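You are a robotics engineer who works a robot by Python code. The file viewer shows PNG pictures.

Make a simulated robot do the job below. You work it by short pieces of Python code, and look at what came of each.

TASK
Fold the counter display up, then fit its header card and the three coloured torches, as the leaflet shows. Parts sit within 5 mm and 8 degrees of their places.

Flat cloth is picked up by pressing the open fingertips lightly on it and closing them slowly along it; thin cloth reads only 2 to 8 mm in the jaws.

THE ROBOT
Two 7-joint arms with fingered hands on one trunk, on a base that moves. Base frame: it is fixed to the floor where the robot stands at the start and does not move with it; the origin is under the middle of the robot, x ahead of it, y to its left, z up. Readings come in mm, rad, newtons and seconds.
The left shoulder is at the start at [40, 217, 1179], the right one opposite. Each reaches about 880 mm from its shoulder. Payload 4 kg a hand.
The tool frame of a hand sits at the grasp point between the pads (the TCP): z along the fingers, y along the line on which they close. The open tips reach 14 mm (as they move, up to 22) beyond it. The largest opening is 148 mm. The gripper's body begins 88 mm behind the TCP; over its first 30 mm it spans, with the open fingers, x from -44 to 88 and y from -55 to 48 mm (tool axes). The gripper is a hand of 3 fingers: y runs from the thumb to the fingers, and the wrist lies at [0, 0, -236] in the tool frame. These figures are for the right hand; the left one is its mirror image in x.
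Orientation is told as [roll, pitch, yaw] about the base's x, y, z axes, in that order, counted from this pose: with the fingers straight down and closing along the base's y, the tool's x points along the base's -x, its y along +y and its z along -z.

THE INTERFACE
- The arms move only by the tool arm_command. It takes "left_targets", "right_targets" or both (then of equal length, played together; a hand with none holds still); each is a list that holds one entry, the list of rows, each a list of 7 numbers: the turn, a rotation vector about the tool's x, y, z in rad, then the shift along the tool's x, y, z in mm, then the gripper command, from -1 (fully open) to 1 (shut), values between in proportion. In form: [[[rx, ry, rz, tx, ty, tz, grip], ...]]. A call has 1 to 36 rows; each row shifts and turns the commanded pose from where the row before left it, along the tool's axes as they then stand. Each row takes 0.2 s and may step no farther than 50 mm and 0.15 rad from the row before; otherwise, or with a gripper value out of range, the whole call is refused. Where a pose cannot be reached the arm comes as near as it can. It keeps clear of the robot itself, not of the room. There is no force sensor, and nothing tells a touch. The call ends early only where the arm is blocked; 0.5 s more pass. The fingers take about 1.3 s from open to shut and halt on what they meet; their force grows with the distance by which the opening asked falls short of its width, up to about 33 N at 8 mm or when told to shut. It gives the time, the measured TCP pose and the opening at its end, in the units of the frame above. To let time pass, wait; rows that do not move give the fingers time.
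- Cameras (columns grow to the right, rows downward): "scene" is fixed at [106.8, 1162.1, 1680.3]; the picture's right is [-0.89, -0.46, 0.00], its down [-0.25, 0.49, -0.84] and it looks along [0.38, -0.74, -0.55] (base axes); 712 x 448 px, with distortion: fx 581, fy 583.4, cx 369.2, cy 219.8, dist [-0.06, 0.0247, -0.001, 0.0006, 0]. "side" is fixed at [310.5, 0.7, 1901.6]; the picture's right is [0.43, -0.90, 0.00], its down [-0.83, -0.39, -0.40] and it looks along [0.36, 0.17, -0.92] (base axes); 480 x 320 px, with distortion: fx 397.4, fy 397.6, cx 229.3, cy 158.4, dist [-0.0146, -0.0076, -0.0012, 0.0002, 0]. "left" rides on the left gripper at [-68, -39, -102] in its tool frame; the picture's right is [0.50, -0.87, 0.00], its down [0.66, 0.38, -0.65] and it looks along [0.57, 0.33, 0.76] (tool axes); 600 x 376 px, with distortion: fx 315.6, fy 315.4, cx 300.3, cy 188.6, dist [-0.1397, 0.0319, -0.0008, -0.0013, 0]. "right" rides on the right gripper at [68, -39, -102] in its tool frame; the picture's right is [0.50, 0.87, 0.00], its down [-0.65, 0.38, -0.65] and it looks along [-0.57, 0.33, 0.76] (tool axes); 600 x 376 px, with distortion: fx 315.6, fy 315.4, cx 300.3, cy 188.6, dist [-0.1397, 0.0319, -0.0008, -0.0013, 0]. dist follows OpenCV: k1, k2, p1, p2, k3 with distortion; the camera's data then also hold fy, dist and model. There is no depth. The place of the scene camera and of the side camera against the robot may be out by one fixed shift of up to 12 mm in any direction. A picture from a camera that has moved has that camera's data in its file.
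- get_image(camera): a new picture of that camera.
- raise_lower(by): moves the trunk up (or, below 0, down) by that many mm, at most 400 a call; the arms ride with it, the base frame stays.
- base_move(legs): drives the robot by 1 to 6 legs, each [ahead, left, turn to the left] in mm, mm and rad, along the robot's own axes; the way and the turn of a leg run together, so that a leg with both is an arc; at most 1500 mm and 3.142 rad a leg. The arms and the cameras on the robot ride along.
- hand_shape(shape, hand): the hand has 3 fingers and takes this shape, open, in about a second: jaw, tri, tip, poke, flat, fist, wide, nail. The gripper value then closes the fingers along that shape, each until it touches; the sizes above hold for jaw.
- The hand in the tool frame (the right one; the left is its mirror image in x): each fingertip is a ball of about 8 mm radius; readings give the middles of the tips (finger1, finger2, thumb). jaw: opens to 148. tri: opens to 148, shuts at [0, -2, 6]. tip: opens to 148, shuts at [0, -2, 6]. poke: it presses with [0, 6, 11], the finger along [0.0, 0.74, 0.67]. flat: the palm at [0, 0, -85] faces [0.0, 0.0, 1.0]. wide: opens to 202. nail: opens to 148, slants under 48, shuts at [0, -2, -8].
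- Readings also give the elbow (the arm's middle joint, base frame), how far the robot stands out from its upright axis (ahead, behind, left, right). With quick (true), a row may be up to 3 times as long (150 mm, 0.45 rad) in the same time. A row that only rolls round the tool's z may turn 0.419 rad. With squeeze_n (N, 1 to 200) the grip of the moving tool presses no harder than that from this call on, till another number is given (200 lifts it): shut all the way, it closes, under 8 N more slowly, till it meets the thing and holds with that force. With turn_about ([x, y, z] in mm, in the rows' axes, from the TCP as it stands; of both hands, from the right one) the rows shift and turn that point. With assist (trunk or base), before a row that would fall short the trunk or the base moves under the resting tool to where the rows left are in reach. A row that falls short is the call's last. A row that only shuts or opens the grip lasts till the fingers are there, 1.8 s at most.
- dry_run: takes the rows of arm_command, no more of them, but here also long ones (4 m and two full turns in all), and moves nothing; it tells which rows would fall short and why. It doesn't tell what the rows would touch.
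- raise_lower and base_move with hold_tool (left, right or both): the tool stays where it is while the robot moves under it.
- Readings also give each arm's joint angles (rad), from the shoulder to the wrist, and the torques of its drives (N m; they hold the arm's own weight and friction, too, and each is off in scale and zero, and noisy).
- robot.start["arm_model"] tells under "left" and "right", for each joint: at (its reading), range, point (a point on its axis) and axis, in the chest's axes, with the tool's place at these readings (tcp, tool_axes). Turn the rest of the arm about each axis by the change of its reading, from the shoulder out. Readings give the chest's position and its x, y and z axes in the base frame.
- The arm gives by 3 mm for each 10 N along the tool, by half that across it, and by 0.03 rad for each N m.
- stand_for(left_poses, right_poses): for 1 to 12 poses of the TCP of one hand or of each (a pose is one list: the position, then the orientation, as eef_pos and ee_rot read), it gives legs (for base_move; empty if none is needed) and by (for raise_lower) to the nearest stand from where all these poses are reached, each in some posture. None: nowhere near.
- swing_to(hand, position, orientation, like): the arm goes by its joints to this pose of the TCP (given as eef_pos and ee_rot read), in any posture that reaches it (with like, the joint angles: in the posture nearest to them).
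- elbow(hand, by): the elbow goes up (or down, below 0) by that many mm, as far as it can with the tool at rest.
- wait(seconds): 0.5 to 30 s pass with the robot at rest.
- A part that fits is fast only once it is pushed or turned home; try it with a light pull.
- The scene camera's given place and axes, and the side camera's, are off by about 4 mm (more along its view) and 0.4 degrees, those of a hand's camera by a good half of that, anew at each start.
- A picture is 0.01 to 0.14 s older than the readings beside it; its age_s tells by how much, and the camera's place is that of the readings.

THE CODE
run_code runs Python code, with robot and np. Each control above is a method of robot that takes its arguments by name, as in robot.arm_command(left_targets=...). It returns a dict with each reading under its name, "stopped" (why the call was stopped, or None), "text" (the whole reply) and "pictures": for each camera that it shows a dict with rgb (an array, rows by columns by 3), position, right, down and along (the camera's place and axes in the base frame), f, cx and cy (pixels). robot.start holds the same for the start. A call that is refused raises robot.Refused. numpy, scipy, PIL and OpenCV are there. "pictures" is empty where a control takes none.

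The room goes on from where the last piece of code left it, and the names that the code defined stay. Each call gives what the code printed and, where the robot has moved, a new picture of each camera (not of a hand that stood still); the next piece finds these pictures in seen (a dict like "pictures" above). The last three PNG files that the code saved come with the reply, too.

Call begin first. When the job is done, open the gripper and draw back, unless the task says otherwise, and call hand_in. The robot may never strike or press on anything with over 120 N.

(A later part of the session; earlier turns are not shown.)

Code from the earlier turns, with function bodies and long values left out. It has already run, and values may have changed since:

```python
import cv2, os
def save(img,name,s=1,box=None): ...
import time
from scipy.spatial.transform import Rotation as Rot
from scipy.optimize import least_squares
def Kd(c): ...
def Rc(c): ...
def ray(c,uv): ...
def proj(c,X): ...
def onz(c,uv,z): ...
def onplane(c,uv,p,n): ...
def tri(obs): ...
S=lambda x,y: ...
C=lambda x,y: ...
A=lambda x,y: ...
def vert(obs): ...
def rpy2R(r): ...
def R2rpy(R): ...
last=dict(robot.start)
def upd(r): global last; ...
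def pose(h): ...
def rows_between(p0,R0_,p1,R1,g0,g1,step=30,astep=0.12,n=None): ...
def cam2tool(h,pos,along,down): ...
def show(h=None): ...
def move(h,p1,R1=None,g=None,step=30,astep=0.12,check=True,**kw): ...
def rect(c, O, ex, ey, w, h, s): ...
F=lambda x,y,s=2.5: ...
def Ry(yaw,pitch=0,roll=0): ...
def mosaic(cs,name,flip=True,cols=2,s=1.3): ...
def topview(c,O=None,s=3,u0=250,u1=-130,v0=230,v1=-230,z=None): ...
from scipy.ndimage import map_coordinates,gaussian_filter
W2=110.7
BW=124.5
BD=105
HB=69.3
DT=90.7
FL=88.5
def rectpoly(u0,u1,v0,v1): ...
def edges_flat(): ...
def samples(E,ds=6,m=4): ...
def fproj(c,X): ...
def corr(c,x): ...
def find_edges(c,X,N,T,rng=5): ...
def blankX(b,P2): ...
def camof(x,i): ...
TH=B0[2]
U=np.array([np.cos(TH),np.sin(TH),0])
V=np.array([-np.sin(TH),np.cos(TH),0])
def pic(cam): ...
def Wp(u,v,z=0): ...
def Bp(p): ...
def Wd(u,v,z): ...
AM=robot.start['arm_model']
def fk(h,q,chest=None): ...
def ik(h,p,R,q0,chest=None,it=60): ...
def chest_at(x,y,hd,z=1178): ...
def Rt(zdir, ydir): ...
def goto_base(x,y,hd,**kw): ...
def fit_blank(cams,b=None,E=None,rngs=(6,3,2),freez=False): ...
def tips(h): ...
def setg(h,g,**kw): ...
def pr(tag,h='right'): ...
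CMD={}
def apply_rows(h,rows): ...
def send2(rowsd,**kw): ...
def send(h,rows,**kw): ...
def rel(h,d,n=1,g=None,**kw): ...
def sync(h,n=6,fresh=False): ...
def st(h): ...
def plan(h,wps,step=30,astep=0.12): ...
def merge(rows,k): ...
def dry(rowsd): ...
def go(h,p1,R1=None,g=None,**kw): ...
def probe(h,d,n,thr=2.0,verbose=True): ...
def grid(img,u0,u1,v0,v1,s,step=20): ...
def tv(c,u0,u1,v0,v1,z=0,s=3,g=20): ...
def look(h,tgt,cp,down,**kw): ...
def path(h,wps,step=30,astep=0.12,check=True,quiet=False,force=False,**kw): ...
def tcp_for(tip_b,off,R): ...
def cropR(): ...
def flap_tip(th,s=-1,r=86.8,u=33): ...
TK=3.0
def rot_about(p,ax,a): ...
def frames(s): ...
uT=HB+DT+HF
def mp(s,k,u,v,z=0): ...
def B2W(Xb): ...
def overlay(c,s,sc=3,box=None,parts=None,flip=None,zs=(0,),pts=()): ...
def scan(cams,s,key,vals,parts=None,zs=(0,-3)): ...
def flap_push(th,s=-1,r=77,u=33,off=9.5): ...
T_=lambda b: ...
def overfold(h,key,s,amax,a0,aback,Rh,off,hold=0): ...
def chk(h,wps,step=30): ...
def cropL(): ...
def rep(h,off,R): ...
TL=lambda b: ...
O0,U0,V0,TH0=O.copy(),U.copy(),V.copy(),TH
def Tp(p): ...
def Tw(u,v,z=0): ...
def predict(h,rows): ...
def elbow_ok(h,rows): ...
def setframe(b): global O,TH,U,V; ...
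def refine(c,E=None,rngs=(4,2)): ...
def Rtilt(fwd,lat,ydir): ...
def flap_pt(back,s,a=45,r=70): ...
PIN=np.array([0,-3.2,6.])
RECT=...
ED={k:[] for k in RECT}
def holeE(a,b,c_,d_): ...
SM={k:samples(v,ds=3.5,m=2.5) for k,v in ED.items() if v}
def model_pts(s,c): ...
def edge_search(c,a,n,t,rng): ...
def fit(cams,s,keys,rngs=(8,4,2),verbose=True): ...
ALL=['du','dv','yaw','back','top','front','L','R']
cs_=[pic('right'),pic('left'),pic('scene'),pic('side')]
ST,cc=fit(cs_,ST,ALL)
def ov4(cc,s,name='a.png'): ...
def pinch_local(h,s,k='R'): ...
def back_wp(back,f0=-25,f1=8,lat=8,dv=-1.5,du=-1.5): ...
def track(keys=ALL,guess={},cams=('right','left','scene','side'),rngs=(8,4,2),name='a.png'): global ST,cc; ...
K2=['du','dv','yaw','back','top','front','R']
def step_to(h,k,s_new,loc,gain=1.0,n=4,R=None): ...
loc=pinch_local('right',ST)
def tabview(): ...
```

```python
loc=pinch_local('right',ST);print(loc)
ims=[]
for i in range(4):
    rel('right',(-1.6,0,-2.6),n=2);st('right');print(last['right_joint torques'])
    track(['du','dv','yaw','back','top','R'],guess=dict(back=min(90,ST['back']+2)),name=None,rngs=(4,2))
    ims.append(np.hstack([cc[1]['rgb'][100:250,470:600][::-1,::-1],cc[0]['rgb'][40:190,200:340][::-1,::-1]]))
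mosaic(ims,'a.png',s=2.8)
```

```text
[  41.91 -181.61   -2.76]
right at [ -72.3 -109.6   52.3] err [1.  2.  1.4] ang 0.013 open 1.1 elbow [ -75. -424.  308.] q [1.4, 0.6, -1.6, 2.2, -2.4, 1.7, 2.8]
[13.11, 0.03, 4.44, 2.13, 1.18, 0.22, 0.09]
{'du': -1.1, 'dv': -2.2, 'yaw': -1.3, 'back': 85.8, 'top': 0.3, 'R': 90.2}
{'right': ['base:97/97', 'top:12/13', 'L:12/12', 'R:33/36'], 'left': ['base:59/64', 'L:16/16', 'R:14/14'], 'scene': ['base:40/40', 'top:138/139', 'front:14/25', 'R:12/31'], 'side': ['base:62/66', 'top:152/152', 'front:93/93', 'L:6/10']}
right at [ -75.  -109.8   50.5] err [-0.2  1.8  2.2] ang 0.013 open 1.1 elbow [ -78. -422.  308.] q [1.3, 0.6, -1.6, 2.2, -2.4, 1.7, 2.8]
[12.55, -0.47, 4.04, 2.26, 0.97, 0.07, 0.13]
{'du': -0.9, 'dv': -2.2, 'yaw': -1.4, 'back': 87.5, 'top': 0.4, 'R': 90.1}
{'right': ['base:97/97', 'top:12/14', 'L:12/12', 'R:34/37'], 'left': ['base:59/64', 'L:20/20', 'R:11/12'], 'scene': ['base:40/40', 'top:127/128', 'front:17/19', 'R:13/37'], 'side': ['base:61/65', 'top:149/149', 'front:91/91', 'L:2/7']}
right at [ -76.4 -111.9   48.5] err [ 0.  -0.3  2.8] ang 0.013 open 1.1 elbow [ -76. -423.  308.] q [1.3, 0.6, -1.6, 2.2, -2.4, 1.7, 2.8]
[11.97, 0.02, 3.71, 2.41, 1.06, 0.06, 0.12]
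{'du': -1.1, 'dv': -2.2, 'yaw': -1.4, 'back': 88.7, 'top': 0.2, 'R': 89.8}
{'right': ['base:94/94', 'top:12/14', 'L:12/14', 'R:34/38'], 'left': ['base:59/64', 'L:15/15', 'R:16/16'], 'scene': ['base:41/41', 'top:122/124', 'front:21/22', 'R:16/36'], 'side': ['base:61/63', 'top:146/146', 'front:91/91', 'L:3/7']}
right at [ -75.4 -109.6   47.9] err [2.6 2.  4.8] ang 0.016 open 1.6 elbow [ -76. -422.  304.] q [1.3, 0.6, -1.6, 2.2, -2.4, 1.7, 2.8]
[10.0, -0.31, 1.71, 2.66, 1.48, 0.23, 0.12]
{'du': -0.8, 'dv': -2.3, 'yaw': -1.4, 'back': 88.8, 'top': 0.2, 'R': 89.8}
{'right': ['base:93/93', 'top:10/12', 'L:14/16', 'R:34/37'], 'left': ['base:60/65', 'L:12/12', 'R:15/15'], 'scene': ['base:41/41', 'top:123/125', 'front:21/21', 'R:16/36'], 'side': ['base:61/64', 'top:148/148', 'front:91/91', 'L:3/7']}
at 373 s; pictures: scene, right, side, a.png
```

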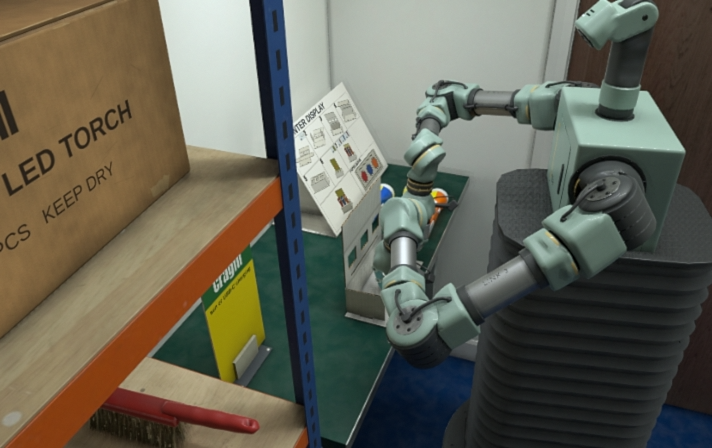

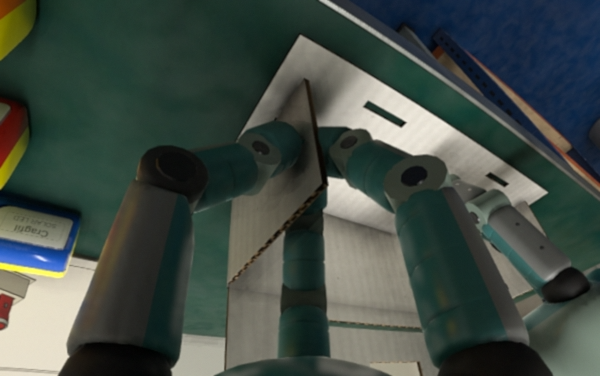

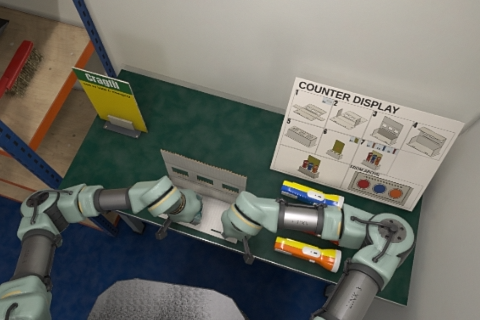

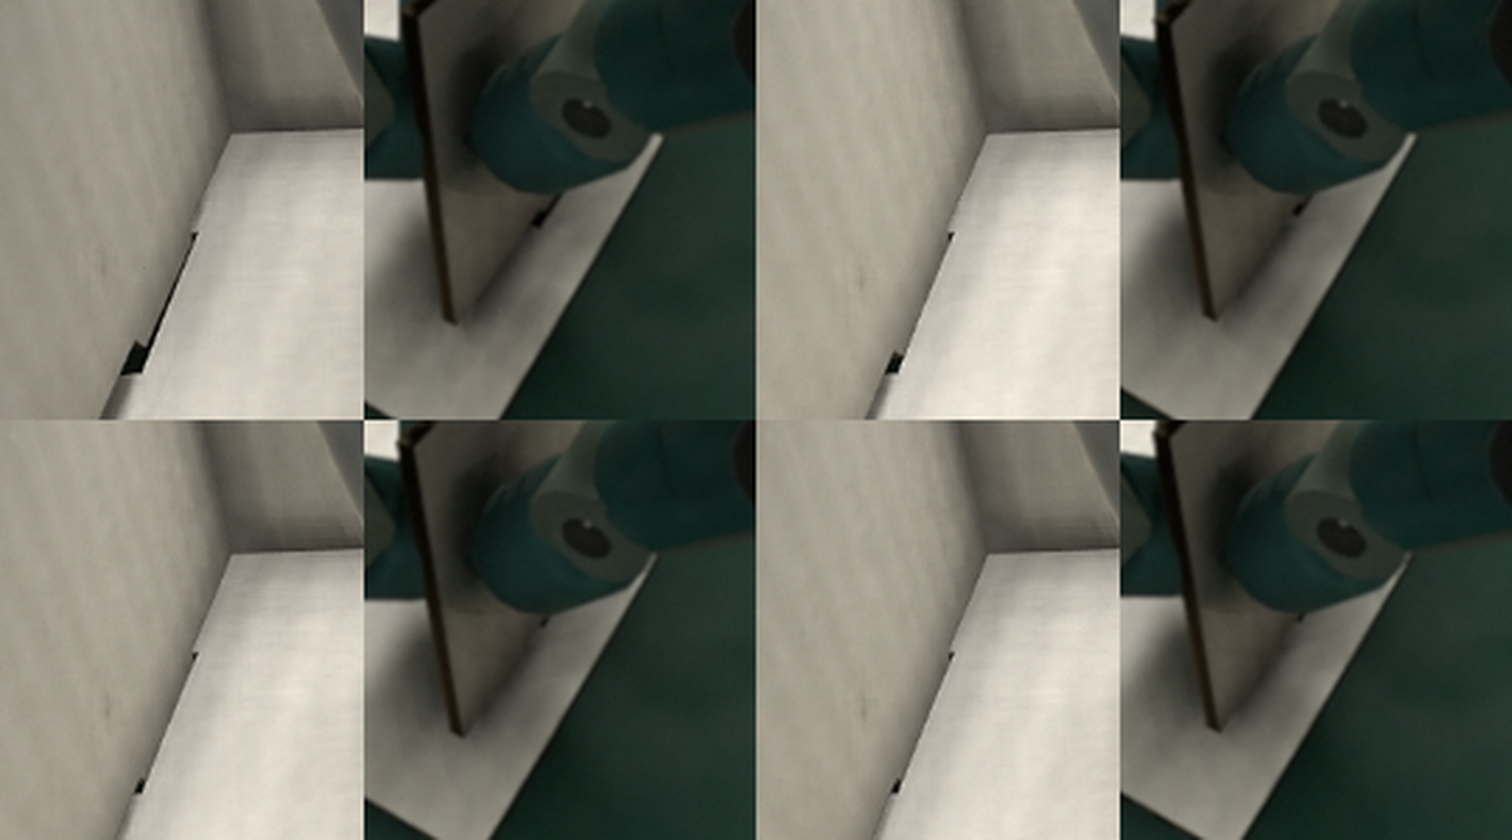

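```python
ims=[]
for i in range(3):
    rel('right',(0.4,0,-1.8),n=2);st('right');print(last['right_joint torques'])
    track(['du','dv','yaw','back','top','R'],name=None,rngs=(4,2));print(pinch_local('right',ST))
    ims.append(np.hstack([cc[1]['rgb'][100:250,470:600][::-1,::-1],cc[0]['rgb'][40:190,200:340][::-1,::-1]]))
mosaic(ims,'a.png',s=2.8)
save(np.hstack([overlay(cc[2],ST,10,(335,280,395,335),zs=(0,-3)),cv2.resize(cc[2]['rgb'][280:335,335:395],None,fx=10,fy=10,interpolation=cv2.INTER_CUBIC)]),'b.png')
```

```text
right at [ -77.7 -110.1   45.9] err [-0.1  1.5  4.6] ang 0.016 open 1.6 elbow [ -78. -423.  303.] q [1.3, 0.6, -1.6, 2.2, -2.4, 1.7, 2.8]
[9.62, 0.53, 1.17, 1.63, 1.38, 0.48, 0.11]
{'du': -1.0, 'dv': -2.6, 'yaw': -1.4, 'back': 89.9, 'top': 0.2, 'R': 89.8}
{'right': ['base:91/91', 'top:9/9', 'L:15/18', 'R:34/37'], 'left': ['base:59/64', 'L:14/14', 'R:13/13'], 'scene': ['base:40/40', 'top:109/114', 'front:26/26', 'R:15/35'], 'side': ['base:60/63', 'top:147/147', 'front:91/91', 'L:4/8']}
[  40.93 -183.58   -1.31]
right at [ -77.1 -110.7   44.6] err [0.2 0.9 5.1] ang 0.016 open 1.5 elbow [ -76. -423.  302.] q [1.3, 0.6, -1.6, 2.2, -2.4, 1.7, 2.8]
[9.64, 0.77, 1.36, 1.26, 1.2, 0.41, 0.03]
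{'du': -1.2, 'dv': -2.2, 'yaw': -1.3, 'back': 90.3, 'top': 0.5, 'R': 89.9}
{'right': ['base:91/91', 'top:10/10', 'L:15/18', 'R:31/37'], 'left': ['base:65/65', 'L:14/14', 'R:0/11'], 'scene': ['base:38/38', 'top:103/111', 'front:24/24', 'R:11/36'], 'side': ['base:60/62', 'top:145/145', 'front:91/91', 'L:2/7']}
[  40.67 -182.92   -2.51]
right at [ -76.7 -110.8   44.1] err [0.2 0.8 6.4] ang 0.014 open 1.6 elbow [ -76. -423.  302.] q [1.3, 0.6, -1.6, 2.2, -2.4, 1.6, 2.8]
[9.56, 0.08, 1.53, 0.25, 0.58, 0.0, 0.04]
{'du': -1.0, 'dv': -2.1, 'yaw': -1.4, 'back': 90.5, 'top': 0.2, 'R': 89.9}
{'right': ['base:91/91', 'top:10/11', 'L:15/18', 'R:35/37'], 'left': ['base:59/64', 'L:14/14', 'R:12/12'], 'scene': ['base:40/40', 'top:106/115', 'front:26/26', 'R:15/36'], 'side': ['base:60/62', 'top:142/142', 'front:91/91', 'L:2/7']}
[  40.41 -182.5    -2.59]
at 375 s; pictures: scene, right, side, a.png, b.png
```

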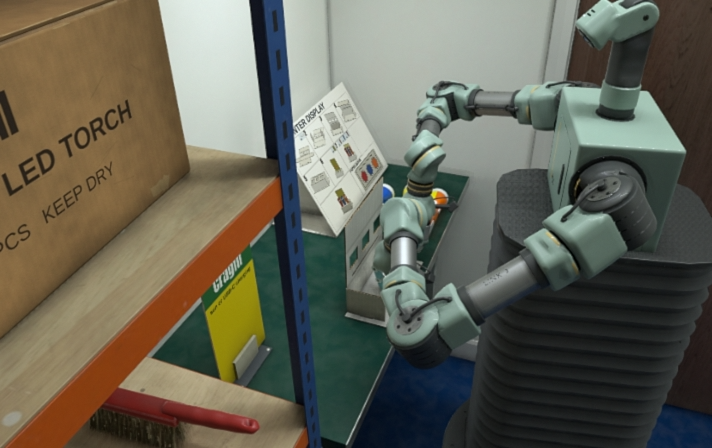

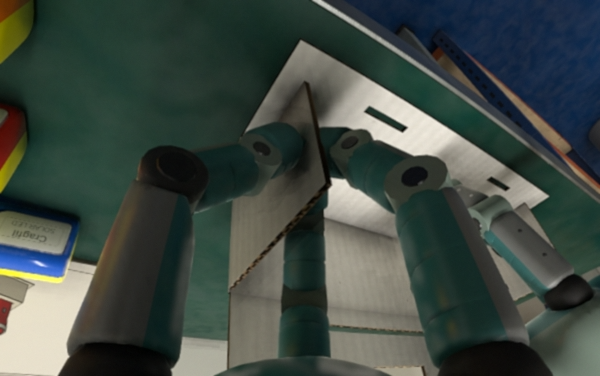

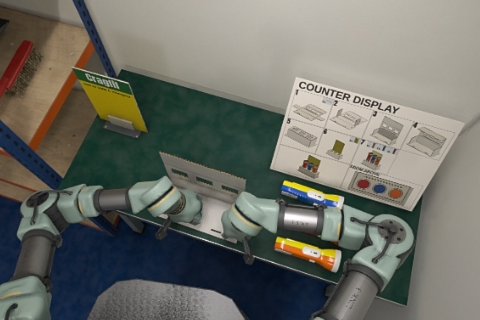

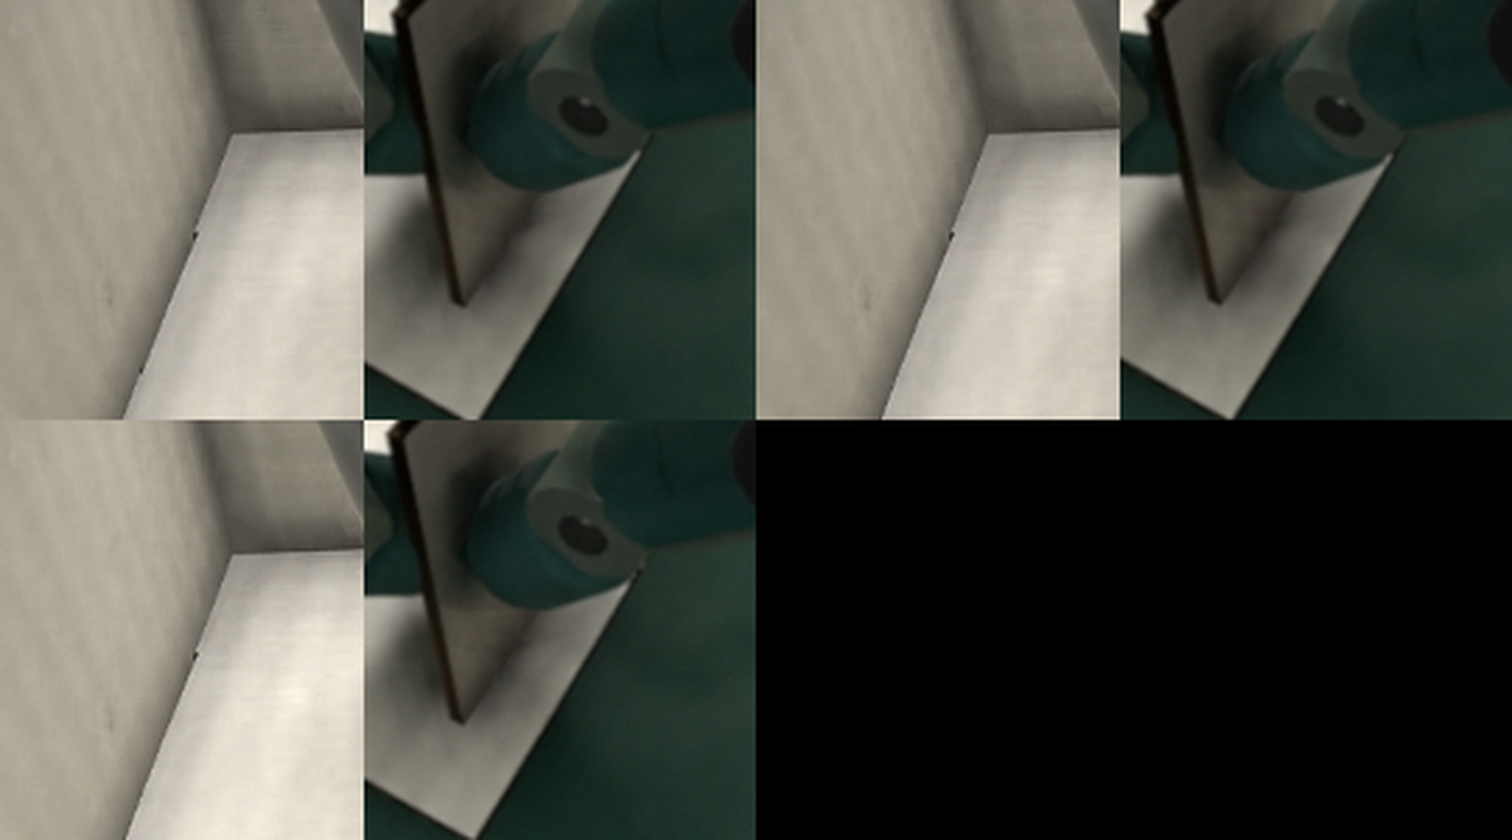

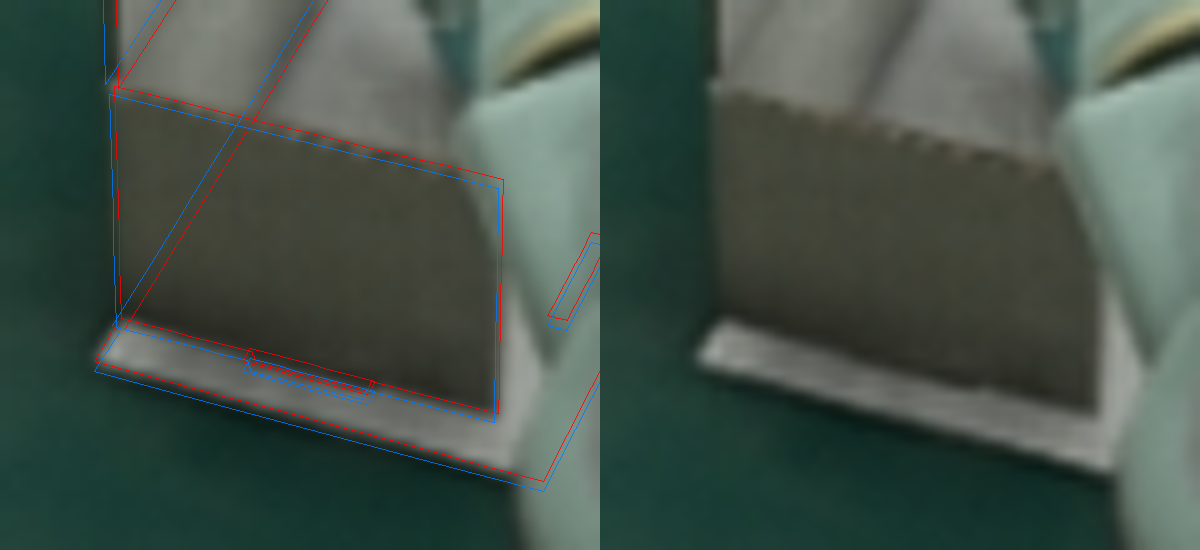

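```python
rel('right',(0,0,5.5),n=3);st('right')
track(['du','dv','yaw','back','top'],name=None,rngs=(4,2))
setg('right',0.6);upd(robot.wait(seconds=2));st('right')
track(['du','dv','yaw','back','top','front'],rngs=(8,4,2))
```

```text
right at [ -76.8 -110.6   44.7] err [-0.   1.   1.5] ang 0.013 open 1.4 elbow [ -76. -420.  305.] q [1.3, 0.6, -1.6, 2.2, -2.4, 1.7, 2.8]
{'du': -0.9, 'dv': -2.3, 'yaw': -1.3, 'back': 90.5, 'top': 0.3}
{'right': ['base:91/91', 'top:9/10', 'L:16/20', 'R:33/35'], 'left': ['base:65/65', 'L:15/15', 'R:0/11'], 'scene': ['base:41/41', 'top:96/102', 'front:24/24', 'R:11/34'], 'side': ['base:60/63', 'top:142/142', 'front:91/91', 'L:2/7']}
right at [ -76.8 -110.8   43.8] err [0.1 0.8 0.6] ang 0.011 open 29.6 elbow [ -78. -422.  302.] q [1.3, 0.6, -1.6, 2.2, -2.4, 1.7, 2.8]
{'du': -0.7, 'dv': -2.3, 'yaw': -1.3, 'back': 90.4, 'top': 0.4, 'front': -1.9}
{'right': ['base:62/65', 'top:8/8', 'L:11/13', 'R:39/42'], 'left': ['base:59/64', 'L:14/14', 'R:13/14'], 'scene': ['base:39/39', 'top:103/109', 'front:23/23', 'R:12/38'], 'side': ['base:53/58', 'top:144/144', 'front:91/91', 'L:2/7']}
at 379 s; pictures: scene, right, side, a.png
```

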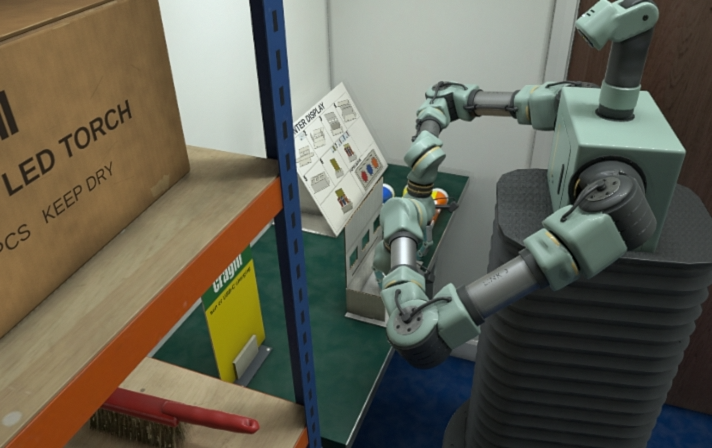

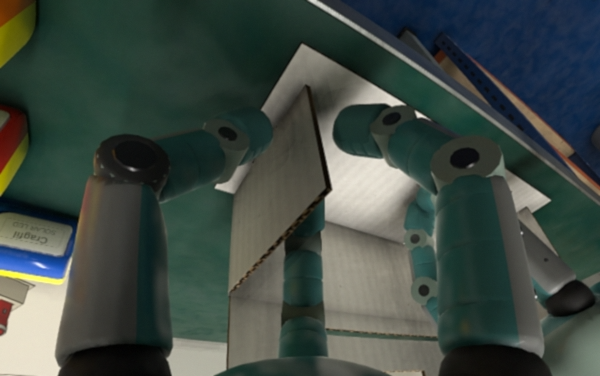

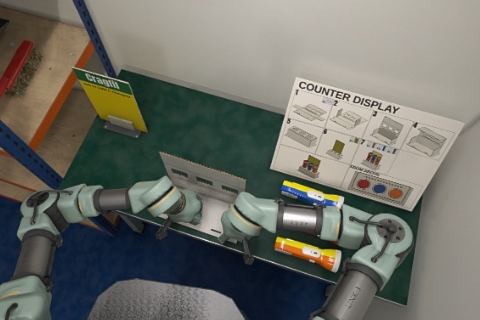

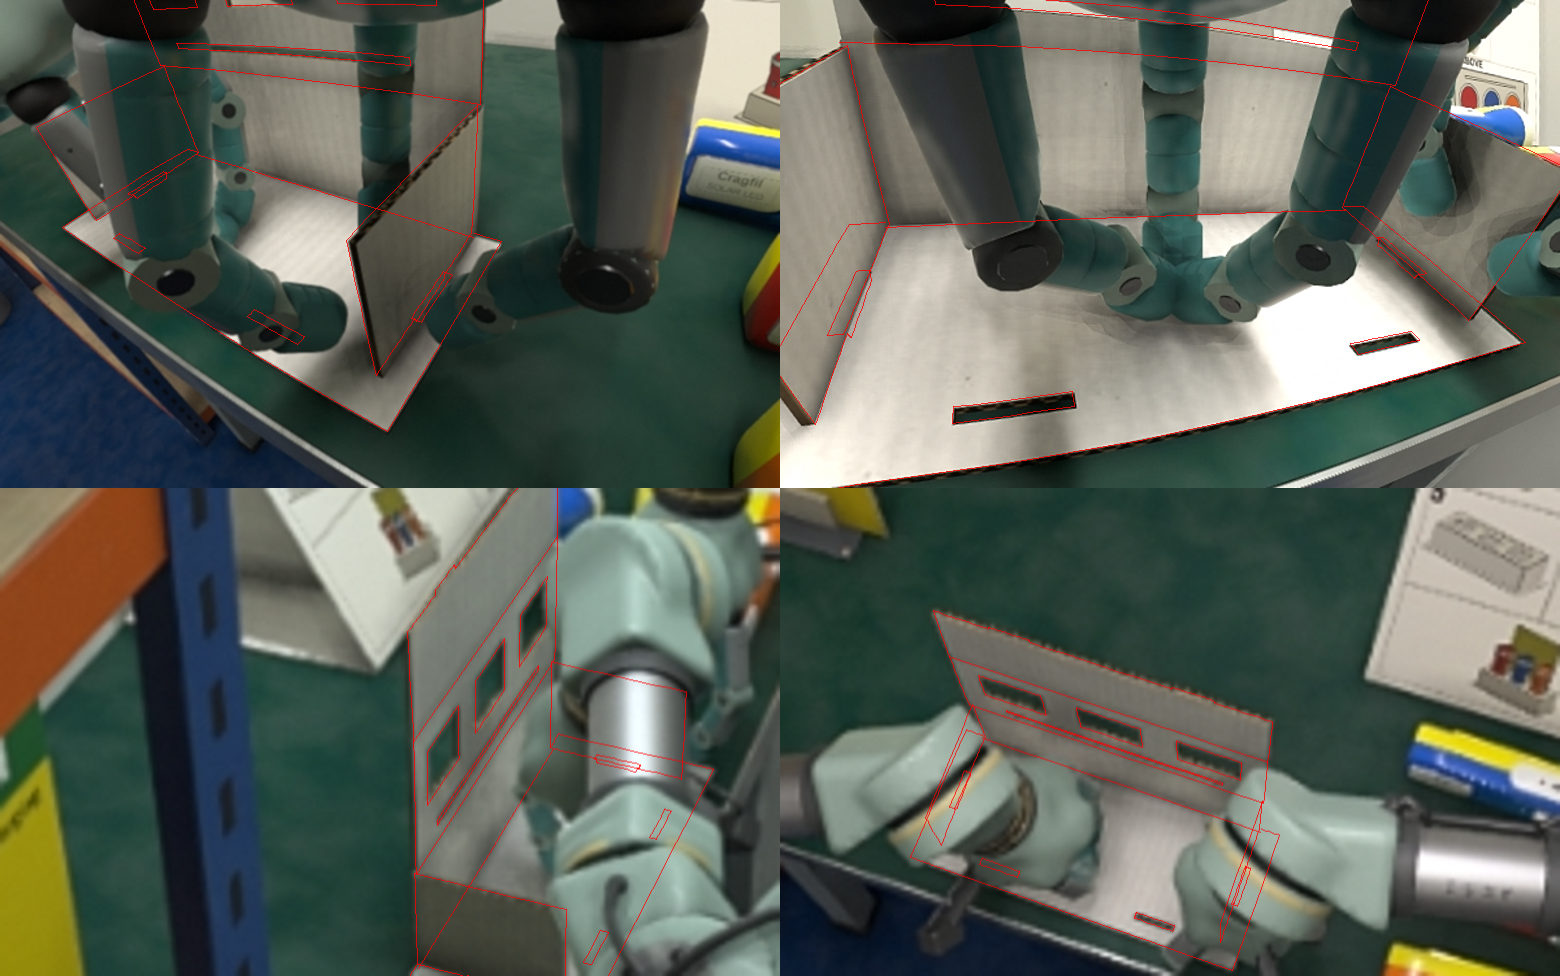

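```python
def absorb():
    p=Wp(ST.get('du',0),ST.get('dv',0));setframe([p[0],p[1],TH+np.radians(ST.get('yaw',0))]);ST.update(du=0,dv=0,yaw=0)
absorb()
R=CMD['right'][1];go('right',CMD['right'][0]-R[:,2]*60+U*-10,step=15);go('right',Wp(-110,-190,190),Rtilt(0,25,(0,1,0)))
rel('left',(0,0,12),n=3)
def front_wp(phi,s=50,v=-98,top=0,zax=(0,1,0)):
    sx={**ST,'front':phi,'top':top,'back':90.3};Fm=frames(sx)['front'];R=Rt(zax,Fm[:3,2])
    return (tcp_for(mp(sx,'front',HB+DT+s,v,-1.5),np.array([0,-3.7,6.]),R),R)
def iks(h,p,R,n=40,chest=None):
    rs=np.random.RandomState(0);rg=np.array(AM[h]['range']);out=[]
    for i in range(n):
        q0=np.array(last[h+'_joint angles'])+rs.randn(7)*np.array([.3,.3,.5,.3,2,2,2]);q0=np.clip(q0,rg[:,0]+.1,rg[:,1]-.1)
        q,e,pts=ik(h,p,R,q0,chest,it=50);t,Rq,_,_=fk(h,q,chest)
        if e<2 and np.linalg.norm(Rot.from_matrix(Rq.T@R).as_rotvec())<0.02: out.append((q,Tp(pts[3]),np.minimum(q-rg[:,0],rg[:,1]-q).min()))
    return sorted(out,key=lambda a:-a[2])
for phi in(0,133):
    print(phi)
    for q,e,m in iks('right',*front_wp(phi),n=24)[:8]: print('  ',q.round(2),e.round(),round(m,2))
```

```text
frame: table coords [ -0.3 -23.1   0. ] yaw -0.99
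right at [ -89.8 -118.   102.5] err [-2.6  1.4  0. ] ang 0.011 open 29.6 elbow [ -63. -426.  342.] q [1.4, 0.7, -1.6, 2.3, -2.3, 1.7, 2.9]
right elbow would go to [-163.21 -582.89  361.02]
Traceback (most recent call last):
  File "code54", line 5, in <module>
    R=CMD['right'][1];go('right',CMD['right'][0]-R[:,2]*60+U*-10,step=15);go('right',Wp(-110,-190,190),Rtilt(0,25,(0,1,0)))
                                                                          ~~^^^^^^^^^^^^^^^^^^^^^^^^^^^^^^^^^^^^^^^^^^^^^^^
  File "code22", line 59, in go
    def go(h,p1,R1=None,g=None,**kw): return path(h,[(p1,R1,g)],**kw)
                                             ~~~~^^^^^^^^^^^^^^^^^^^^
  File "code25", line 21, in path
    if check and not force and not elbow_ok(h,rows): raise RuntimeError('elbow')
                                                     ^^^^^^^^^^^^^^^^^^^^^^^^^^^
RuntimeError: elbow
at 381 s; pictures: scene, right, side
```

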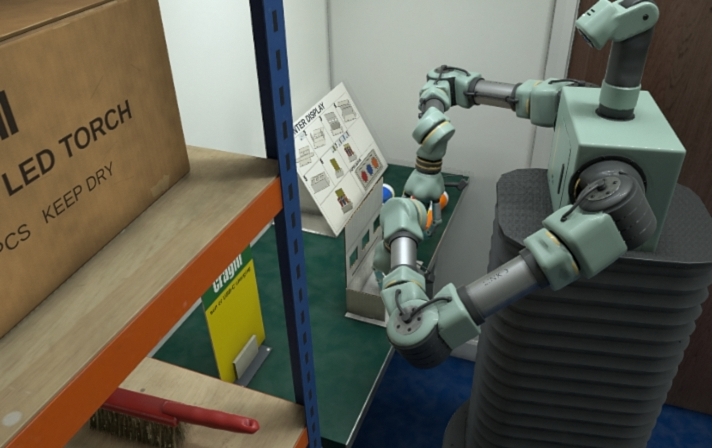

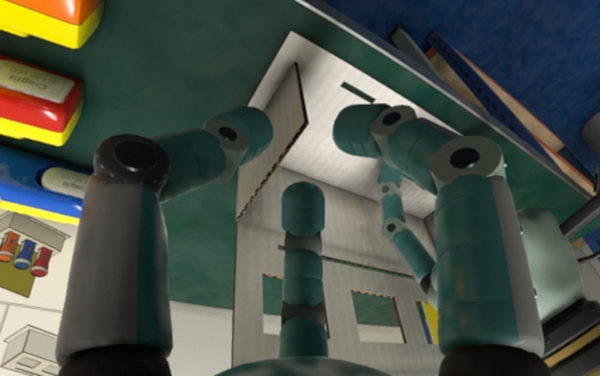

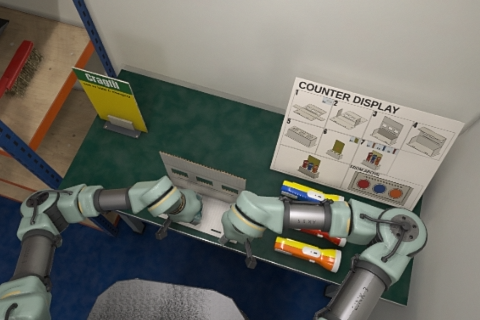

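```python
def front_wp(phi,s=50,v=-98,top=0,zax=(0,1,0)):
    sx={**ST,'front':phi,'top':top,'back':90.3};Fm=frames(sx)['front'];R=Rt(zax,Fm[:3,2])
    return (tcp_for(mp(sx,'front',HB+DT+s,v,-1.5),np.array([0,-3.7,6.]),R),R)
def iks(h,p,R,n=40,chest=None):
    rs=np.random.RandomState(0);rg=np.array(AM[h]['range']);out=[]
    for i in range(n):
        q0=np.array(last[h+'_joint angles'])+rs.randn(7)*np.array([.4,.3,.6,.3,2,2,2]);q0=np.clip(q0,rg[:,0]+.1,rg[:,1]-.1)
        q,e,pts=ik(h,p,R,q0,chest,it=50);t,Rq,_,_=fk(h,q,chest)
        if e<2 and np.linalg.norm(Rot.from_matrix(Rq.T@R).as_rotvec())<0.02: out.append((q,Tp(pts[3]),np.minimum(q-rg[:,0],rg[:,1]-q).min()))
    return sorted(out,key=lambda a:-a[2])
t0=time.time()
for phi in(0,133):
    print(phi)
    for q,e,m in sorted(iks('right',*front_wp(phi),n=30),key=lambda a:(np.sign(a[0][5]),a[1][2])): print('  ',q.round(2),e.round(),round(m,2))
print(time.time()-t0, Tp([*last['robot x, y, heading'][:2],802]))
```

```text
0
   [ 1.14  1.06 -1.56  1.87 -2.83 -0.67  2.78] [-170. -576.  295.] 0.03
   [ 1.14  1.06 -1.56  1.87 -2.83 -0.67  2.78] [-170. -576.  295.] 0.03
   [ 1.34  1.05 -1.84  1.87 -2.58 -0.71  2.57] [-156. -571.  325.] 0.29
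   [ 1.41  1.03 -1.94  1.87 -2.48 -0.74  2.5 ] [-151. -568.  336.] 0.38
   [ 1.47  1.02 -2.02  1.87 -2.4  -0.76  2.45] [-146. -565.  346.] 0.46
   [ 1.48  1.02 -2.04  1.87 -2.39 -0.77  2.44] [-145. -564.  348.] 0.48
   [ 1.51  1.01 -2.08  1.87 -2.35 -0.78  2.41] [-143. -562.  353.] 0.48
   [ 1.61  0.97 -2.23  1.87 -2.21 -0.84  2.32] [-134. -554.  371.] 0.33
   [ 0.4   0.04  0.37  1.87 -2.33  2.2  -0.08] [-238. -304.   56.] 0.44
   [ 0.33  0.34  0.07  1.87 -1.84  1.65  0.15] [-247. -406.   65.] 0.64
   [ 0.33  0.42 -0.02  1.87 -1.73  1.52  0.18] [-246. -432.   74.] 0.64
   [ 0.35  0.59 -0.2   1.87 -1.49  1.26  0.19] [-241. -482.  103.] 0.64
   [ 0.42  0.75 -0.42  1.87 -1.24  1.03  0.14] [-230. -522.  140.] 0.64
   [ 0.42  0.76 -0.44  1.87 -1.22  1.01  0.13] [-229. -525.  143.] 0.64
   [ 0.52  0.87 -0.64  1.87 -0.99  0.87  0.02] [-217. -549.  177.] 0.64
   [ 0.61  0.94 -0.8   1.87 -0.81  0.79 -0.09] [-208. -561.  202.] 0.64
   [ 0.66  0.97 -0.88  1.87 -0.72  0.75 -0.15] [-204. -565.  213.] 0.64
   [ 0.73  0.99 -0.98  1.87 -0.61  0.72 -0.22] [-198. -569.  227.] 0.64
   [ 0.8   1.02 -1.09  1.87 -0.49  0.7  -0.32] [-193. -573.  241.] 0.64
   [ 0.89  1.04 -1.22  1.87 -0.36  0.68 -0.42] [-186. -575.  256.] 0.64
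   [ 0.9   1.04 -1.23  1.87 -0.35  0.68 -0.43] [-186. -575.  257.] 0.64
   [ 1.04  1.05 -1.42  1.87 -0.16  0.67 -0.59] [-176. -576.  280.] 0.64
133
   [ 0.88  1.01 -1.49  1.8  -2.83 -0.72  0.28] [-187. -568.  241.] 0.03
   [ 0.88  1.01 -1.49  1.8  -2.83 -0.72  0.28] [-187. -568.  241.] 0.03
   [ 0.88  1.01 -1.49  1.8  -2.83 -0.72  0.28] [-187. -568.  241.] 0.03
   [ 0.88  1.01 -1.49  1.8  -2.83 -0.72  0.28] [-187. -568.  241.] 0.03
   [ 0.88  1.01 -1.5   1.8  -2.83 -0.72  0.28] [-186. -568.  242.] 0.04
   [ 0.89  1.01 -1.51  1.8  -2.82 -0.72  0.27] [-186. -568.  243.] 0.05
   [ 0.98  1.01 -1.63  1.8  -2.7  -0.74  0.17] [-176. -566.  256.] 0.17
   [ 0.99  1.01 -1.64  1.8  -2.69 -0.74  0.16] [-176. -566.  257.] 0.18
   [ 0.99  1.01 -1.65  1.8  -2.68 -0.74  0.16] [-175. -566.  258.] 0.18
   [ 0.16  0.42 -0.07  1.8  -1.66  1.46 -2.39] [-301. -441.   55.] 0.61
   [ 0.22  0.67 -0.38  1.8  -1.27  1.1  -2.43] [-278. -509.  101.] 0.57
   [ 0.26  0.74 -0.49  1.8  -1.14  1.01 -2.47] [-268. -525.  118.] 0.53
   [ 0.35  0.84 -0.68  1.8  -0.92  0.88 -2.58] [-251. -545.  146.] 0.42
   [ 0.4   0.87 -0.76  1.8  -0.82  0.84 -2.64] [-244. -551.  158.] 0.36
   [ 0.94  1.01 -1.58  1.8   0.02  0.73  2.97] [-180. -567.  251.] 0.03
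   [ 0.94  1.01 -1.58  1.8   0.02  0.73  2.97] [-180. -567.  251.] 0.03
   [ 0.94  1.01 -1.58  1.8   0.02  0.73  2.97] [-180. -567.  251.] 0.03
   [ 0.99  1.01 -1.65  1.8   0.08  0.74  2.91] [-175. -566.  258.] 0.09
   [ 1.17  0.99 -1.91  1.8   0.29  0.8   2.71] [-156. -559.  283.] 0.29
   [ 1.22  0.98 -1.98  1.8   0.34  0.82  2.65] [-150. -556.  291.] 0.35
   [ 1.34  0.94 -2.17  1.8   0.47  0.89  2.5 ] [-135. -545.  311.] 0.39
   [ 1.51  0.84 -2.46  1.8   0.65  1.05  2.28] [-109. -519.  342.] 0.11
   [ 1.54  0.81 -2.52  1.8   0.68  1.1   2.24] [-103. -512.  349.] 0.05
   [ 1.55  0.8  -2.54  1.8   0.69  1.11  2.23] [-102. -510.  351.] 0.03
0.8575875759124756 [-486.06 -103.73    0.  ]
at 381 s; pictures: none, as the robot has not moved
```

```python
go('right',Wp(-100,-125,170),step=25)
rel('left',(0,0,12),n=3);go('left',Wp(-100,40,150),step=25)
p=Tw(-525,-45);goto_base(p[0],p[1],TH0+0.03)
CMD['left']=pose('left');CMD['right']=pose('right');sync('left');sync('right');st('left');st('right')
print(Tp([*last['robot x, y, heading'][:2],802]),last['stands out'])
track(['du','dv','yaw','back','top','front'])
```

```text
right at [-102.6 -124.8  170.6] err [-2.6  0.2  0.6] ang 0.011 open 29.7 elbow [ -59. -428.  381.] q [1.6, 0.7, -1.5, 2.4, -2.2, 1.8, 2.9]
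left at [-99.7  39.4 150.2] err [ 0.3 -0.6  0.2] ang 0.002 open 0.0 elbow [-206.  342.  277.] q [1.2, 0.5, -1.2, 2.3, -2.6, 2.1, 2.5]
base [104.3, 128.0, 0.149]
sync left [-1.6  1.1 -0.2] [0.8 0.7 0.8] [0.0002, -0.001, 0.001]
sync right [-2.   0.8  0. ] [0.6 0.8 0.8] [-0.0002, -0.001, -0.0002]
left at [-125.7   36.2  148.6] err [-0.5 -0.9 -0.9] ang 0.0 open 0.0 elbow [-181.  351.  276.] q [1.2, 0.5, -1.2, 2.3, -2.6, 2.1, 2.5]
right at [-150.7 -123.2  169.4] err [-0.1  1.  -0.6] ang 0.001 open 29.7 elbow [-160. -434.  385.] q [1.6, 0.7, -1.5, 2.4, -2.2, 1.8, 2.9]
[-521.83  -47.24    0.  ] [441.0, 276.0, 439.0, 482.0]
{'du': -0.7, 'dv': -0.1, 'yaw': -0.1, 'back': 89.9, 'top': 0.9, 'front': -1.6}
{'right': ['base:42/42', 'top:141/150', 'L:6/6', 'R:27/29'], 'left': ['base:96/96', 'top:67/75', 'front:2/3', 'R:18/21'], 'scene': ['base:14/14', 'top:118/119', 'front:33/33', 'L:0/7'], 'side': ['base:39/40', 'top:166/166', 'front:91/91', 'L:13/14']}
at 393 s; pictures: scene, right, left, side, a.png
```

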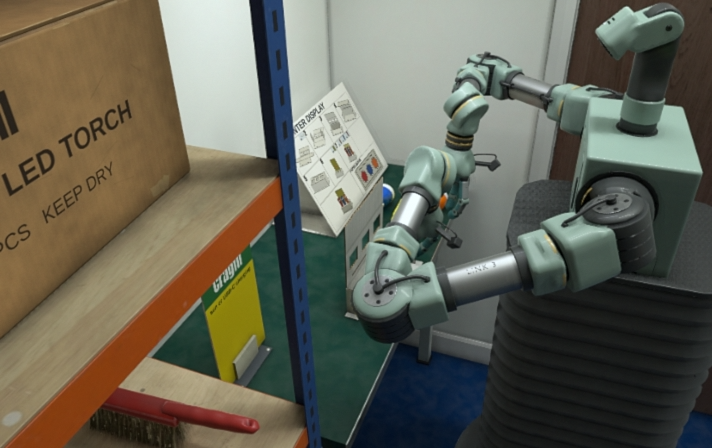

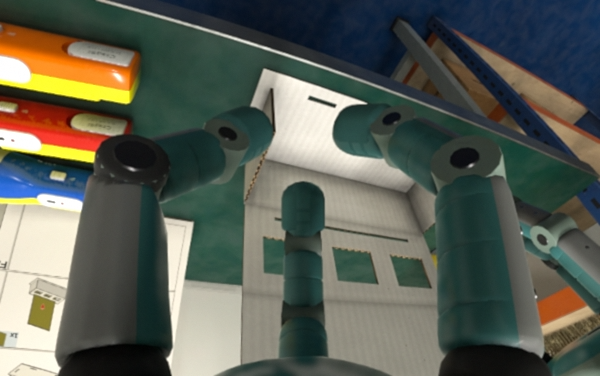

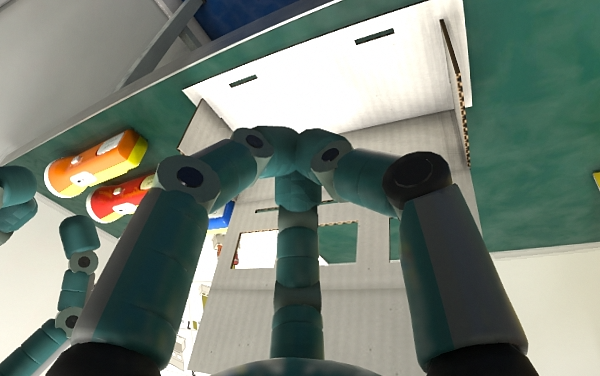

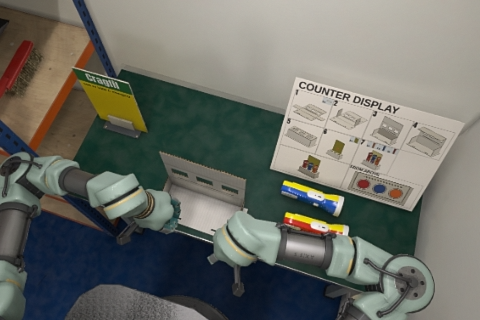

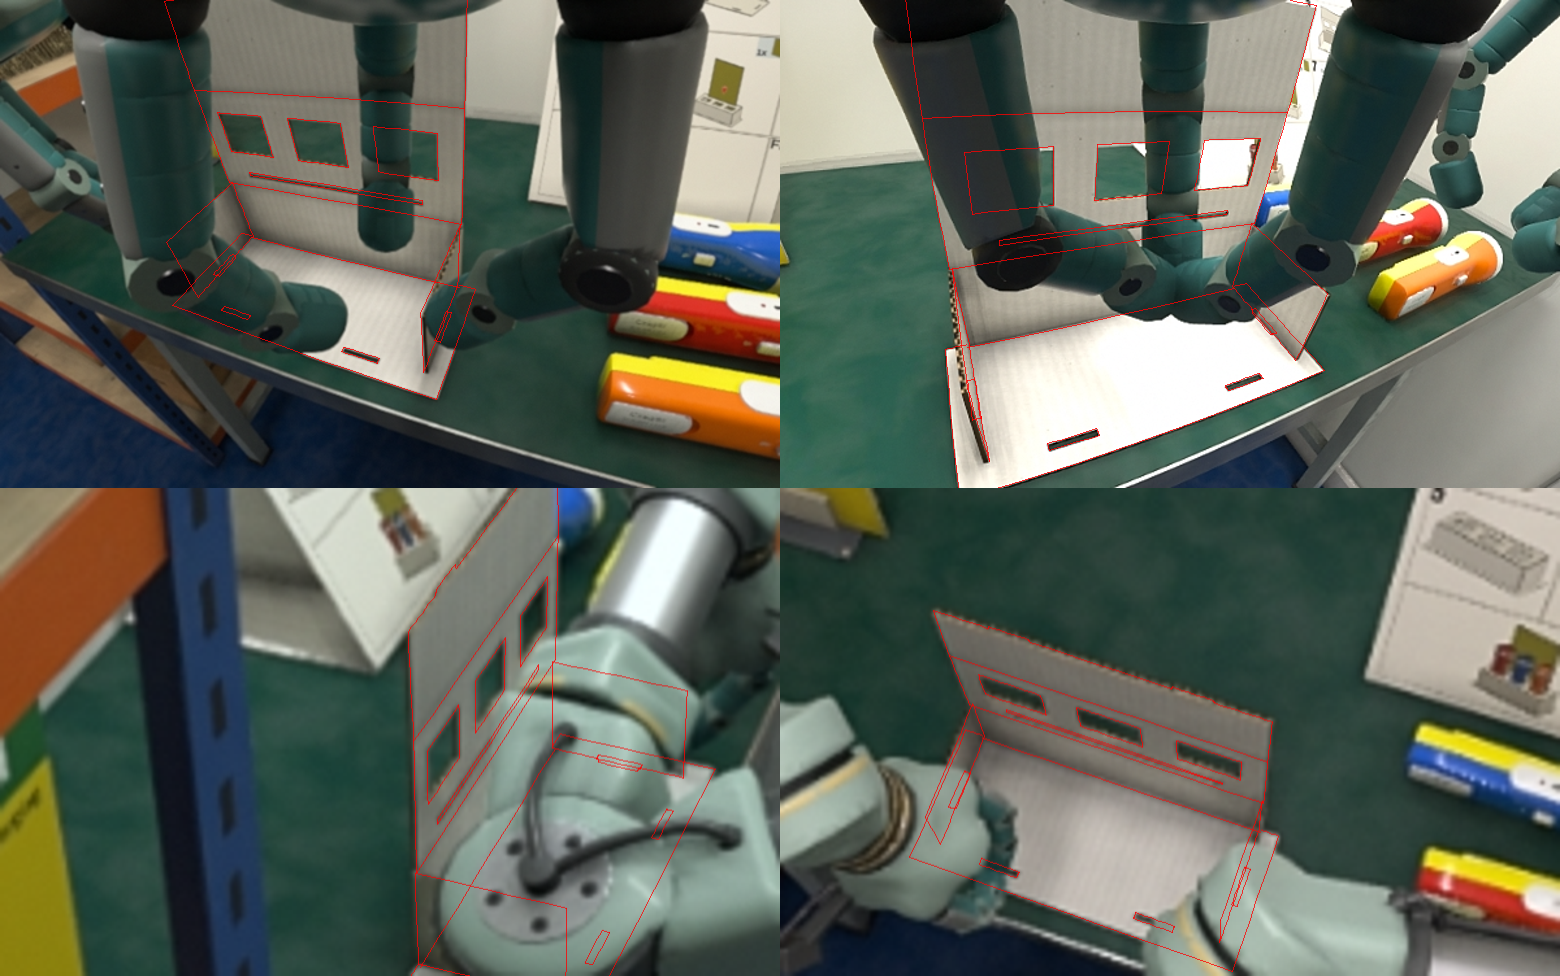

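```python
absorb()
pF,RF=front_wp(0)
Rm=Rt((0,0.7,-0.7),(-1,0.4,0.4))
wpsA=[(Wp(-70,-150,220),Rm),(pF-V*65,RF)]
def trace(h,wps,step=30):
    rows=plan(h,wps,step);o=predict(h,rows)
    for a in o[::max(1,len(o)//7)]+[o[-1]]: print('  q',a[2].round(2),'elbow',a[0].round(),'wrist',a[1].round())
    print(h,'dry',dry({h:rows}))
trace('right',wpsA+[(pF,RF)]+[front_wp(t) for t in range(15,136,15)])
for f,l in[(25,-30),(20,-35),(30,-40)]:
    RhL=Rtilt(f,l,(0,-1,0));chk('left',[(Wp(-110,-10,100),RhL),(Wp(-88,-25,12),RhL)])
```

```text
frame: table coords [ -1.  -23.2   0. ] yaw -1.08
  q [ 1.55  0.76 -1.45  2.35 -2.17  1.71  2.62] elbow [-187. -484.  379.] wrist [-170. -207.  406.]
  q [ 1.44  0.99 -1.34  2.18 -1.8   1.29  1.7 ] elbow [-249. -547.  357.] wrist [-122. -301.  397.]
  q [ 1.14  1.06 -1.15  1.87 -1.22  1.05  0.61] elbow [-281. -562.  306.] wrist [ -65. -387.  327.]
  q [ 0.83  0.85 -0.91  1.49 -0.82  1.24 -0.33] elbow [-270. -516.  218.] wrist [ -13. -406.  209.]
  q [ 0.76  0.79 -0.86  1.61 -0.89  1.1  -0.55] elbow [-271. -502.  197.] wrist [ -29. -362.  204.]
  q [ 0.65  0.78 -0.76  1.67 -0.97  1.11 -1.05] elbow [-291. -501.  175.] wrist [ -49. -362.  188.]
  q [ 0.55  0.74 -0.67  1.66 -1.06  1.16 -1.59] elbow [-305. -492.  153.] wrist [ -58. -362.  163.]
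  q [ 0.51  0.68 -0.62  1.58 -1.14  1.24 -2.17] elbow [-309. -475.  135.] wrist [ -54. -362.  138.]
  q [ 0.51  0.63 -0.59  1.48 -1.2   1.33 -2.67] elbow [-303. -459.  125.] wrist [ -41. -362.  120.]
  q [ 0.51  0.63 -0.59  1.48 -1.2   1.33 -2.67] elbow [-303. -459.  125.] wrist [ -41. -362.  120.]
right dry True
left pred q [ 0.87  0.55 -1.35  2.11 -2.83  1.31  2.53] elbow [-240.  343.  175.] wrist [-173.   73.  197.] dry True
left pred q [ 0.67  0.52 -1.05  2.05 -2.7   1.39  2.24] elbow [-275.  333.  132.] wrist [-153.   90.  193.] dry True
left pred q [ 0.57  0.57 -1.04  2.09 -2.75  1.16  2.22] elbow [-306.  349.  118.] wrist [-177.  107.  168.] dry True
at 393 s; pictures: scene, side
```

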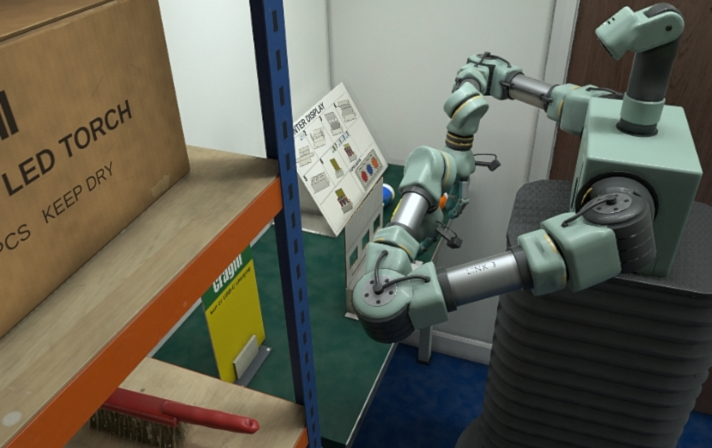

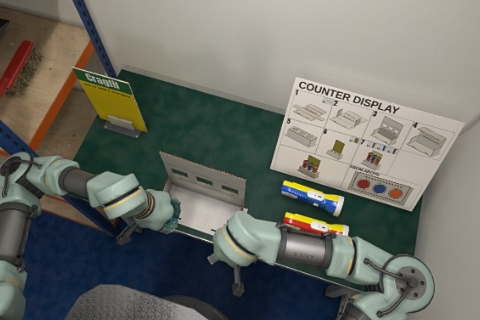

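```python
R1=Rt((0,0.05,-1),(-0.5,1,0))
wpsA=[(Wp(-90,-170,200),Rt((0,0.1,-1),(-0.1,1,0))),(Wp(15,-190,200),R1),(Wp(25,-180,205),Rt((-0.05,0.7,-0.7),(-1,0.2,0.2))),(pF-V*55,RF)]
trace('right',wpsA)
```

```text
q [ 1.65  0.72 -1.52  2.15 -2.05  1.83  2.45] elbow [-181. -474.  406.] wrist [-121. -202.  424.]
  q [ 1.72  0.72 -1.59  1.95 -1.99  1.84  2.08] elbow [-182. -472.  422.] wrist [ -68. -218.  435.]
  q [ 1.75  0.66 -1.66  1.73 -1.98  1.83  1.73] elbow [-171. -455.  432.] wrist [ -16. -223.  435.]
  q [ 1.74  0.66 -1.66  1.63 -1.94  1.76  1.49] elbow [-172. -457.  428.] wrist [   6. -241.  434.]
  q [ 1.68  0.74 -1.58  1.66 -1.87  1.65  1.33] elbow [-186. -481.  410.] wrist [   0. -273.  428.]
  q [ 1.61  0.81 -1.51  1.66 -1.77  1.54  1.12] elbow [-199. -498.  392.] wrist [   1. -305.  417.]
  q [ 1.53  0.84 -1.44  1.61 -1.64  1.47  0.86] elbow [-208. -509.  374.] wrist [   8. -334.  402.]
  q [ 1.46  0.85 -1.38  1.53 -1.5   1.46  0.56] elbow [-212. -512.  357.] wrist [  21. -360.  382.]
  q [ 1.35  0.88 -1.29  1.5  -1.35  1.4   0.34] elbow [-223. -521.  331.] wrist [  20. -385.  353.]
  q [ 1.17  0.93 -1.16  1.53 -1.16  1.28  0.16] elbow [-245. -532.  297.] wrist [   4. -407.  309.]
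  q [ 0.99  0.92 -1.04  1.52 -0.96  1.23 -0.09] elbow [-262. -532.  261.] wrist [  -7. -418.  260.]
  q [ 0.83  0.87 -0.92  1.47 -0.8   1.27 -0.36] elbow [-272. -521.  223.] wrist [ -13. -418.  209.]
  q [ 0.83  0.87 -0.92  1.47 -0.8   1.27 -0.36] elbow [-272. -521.  223.] wrist [ -13. -418.  209.]
right dry True
at 393 s; pictures: scene, side
```

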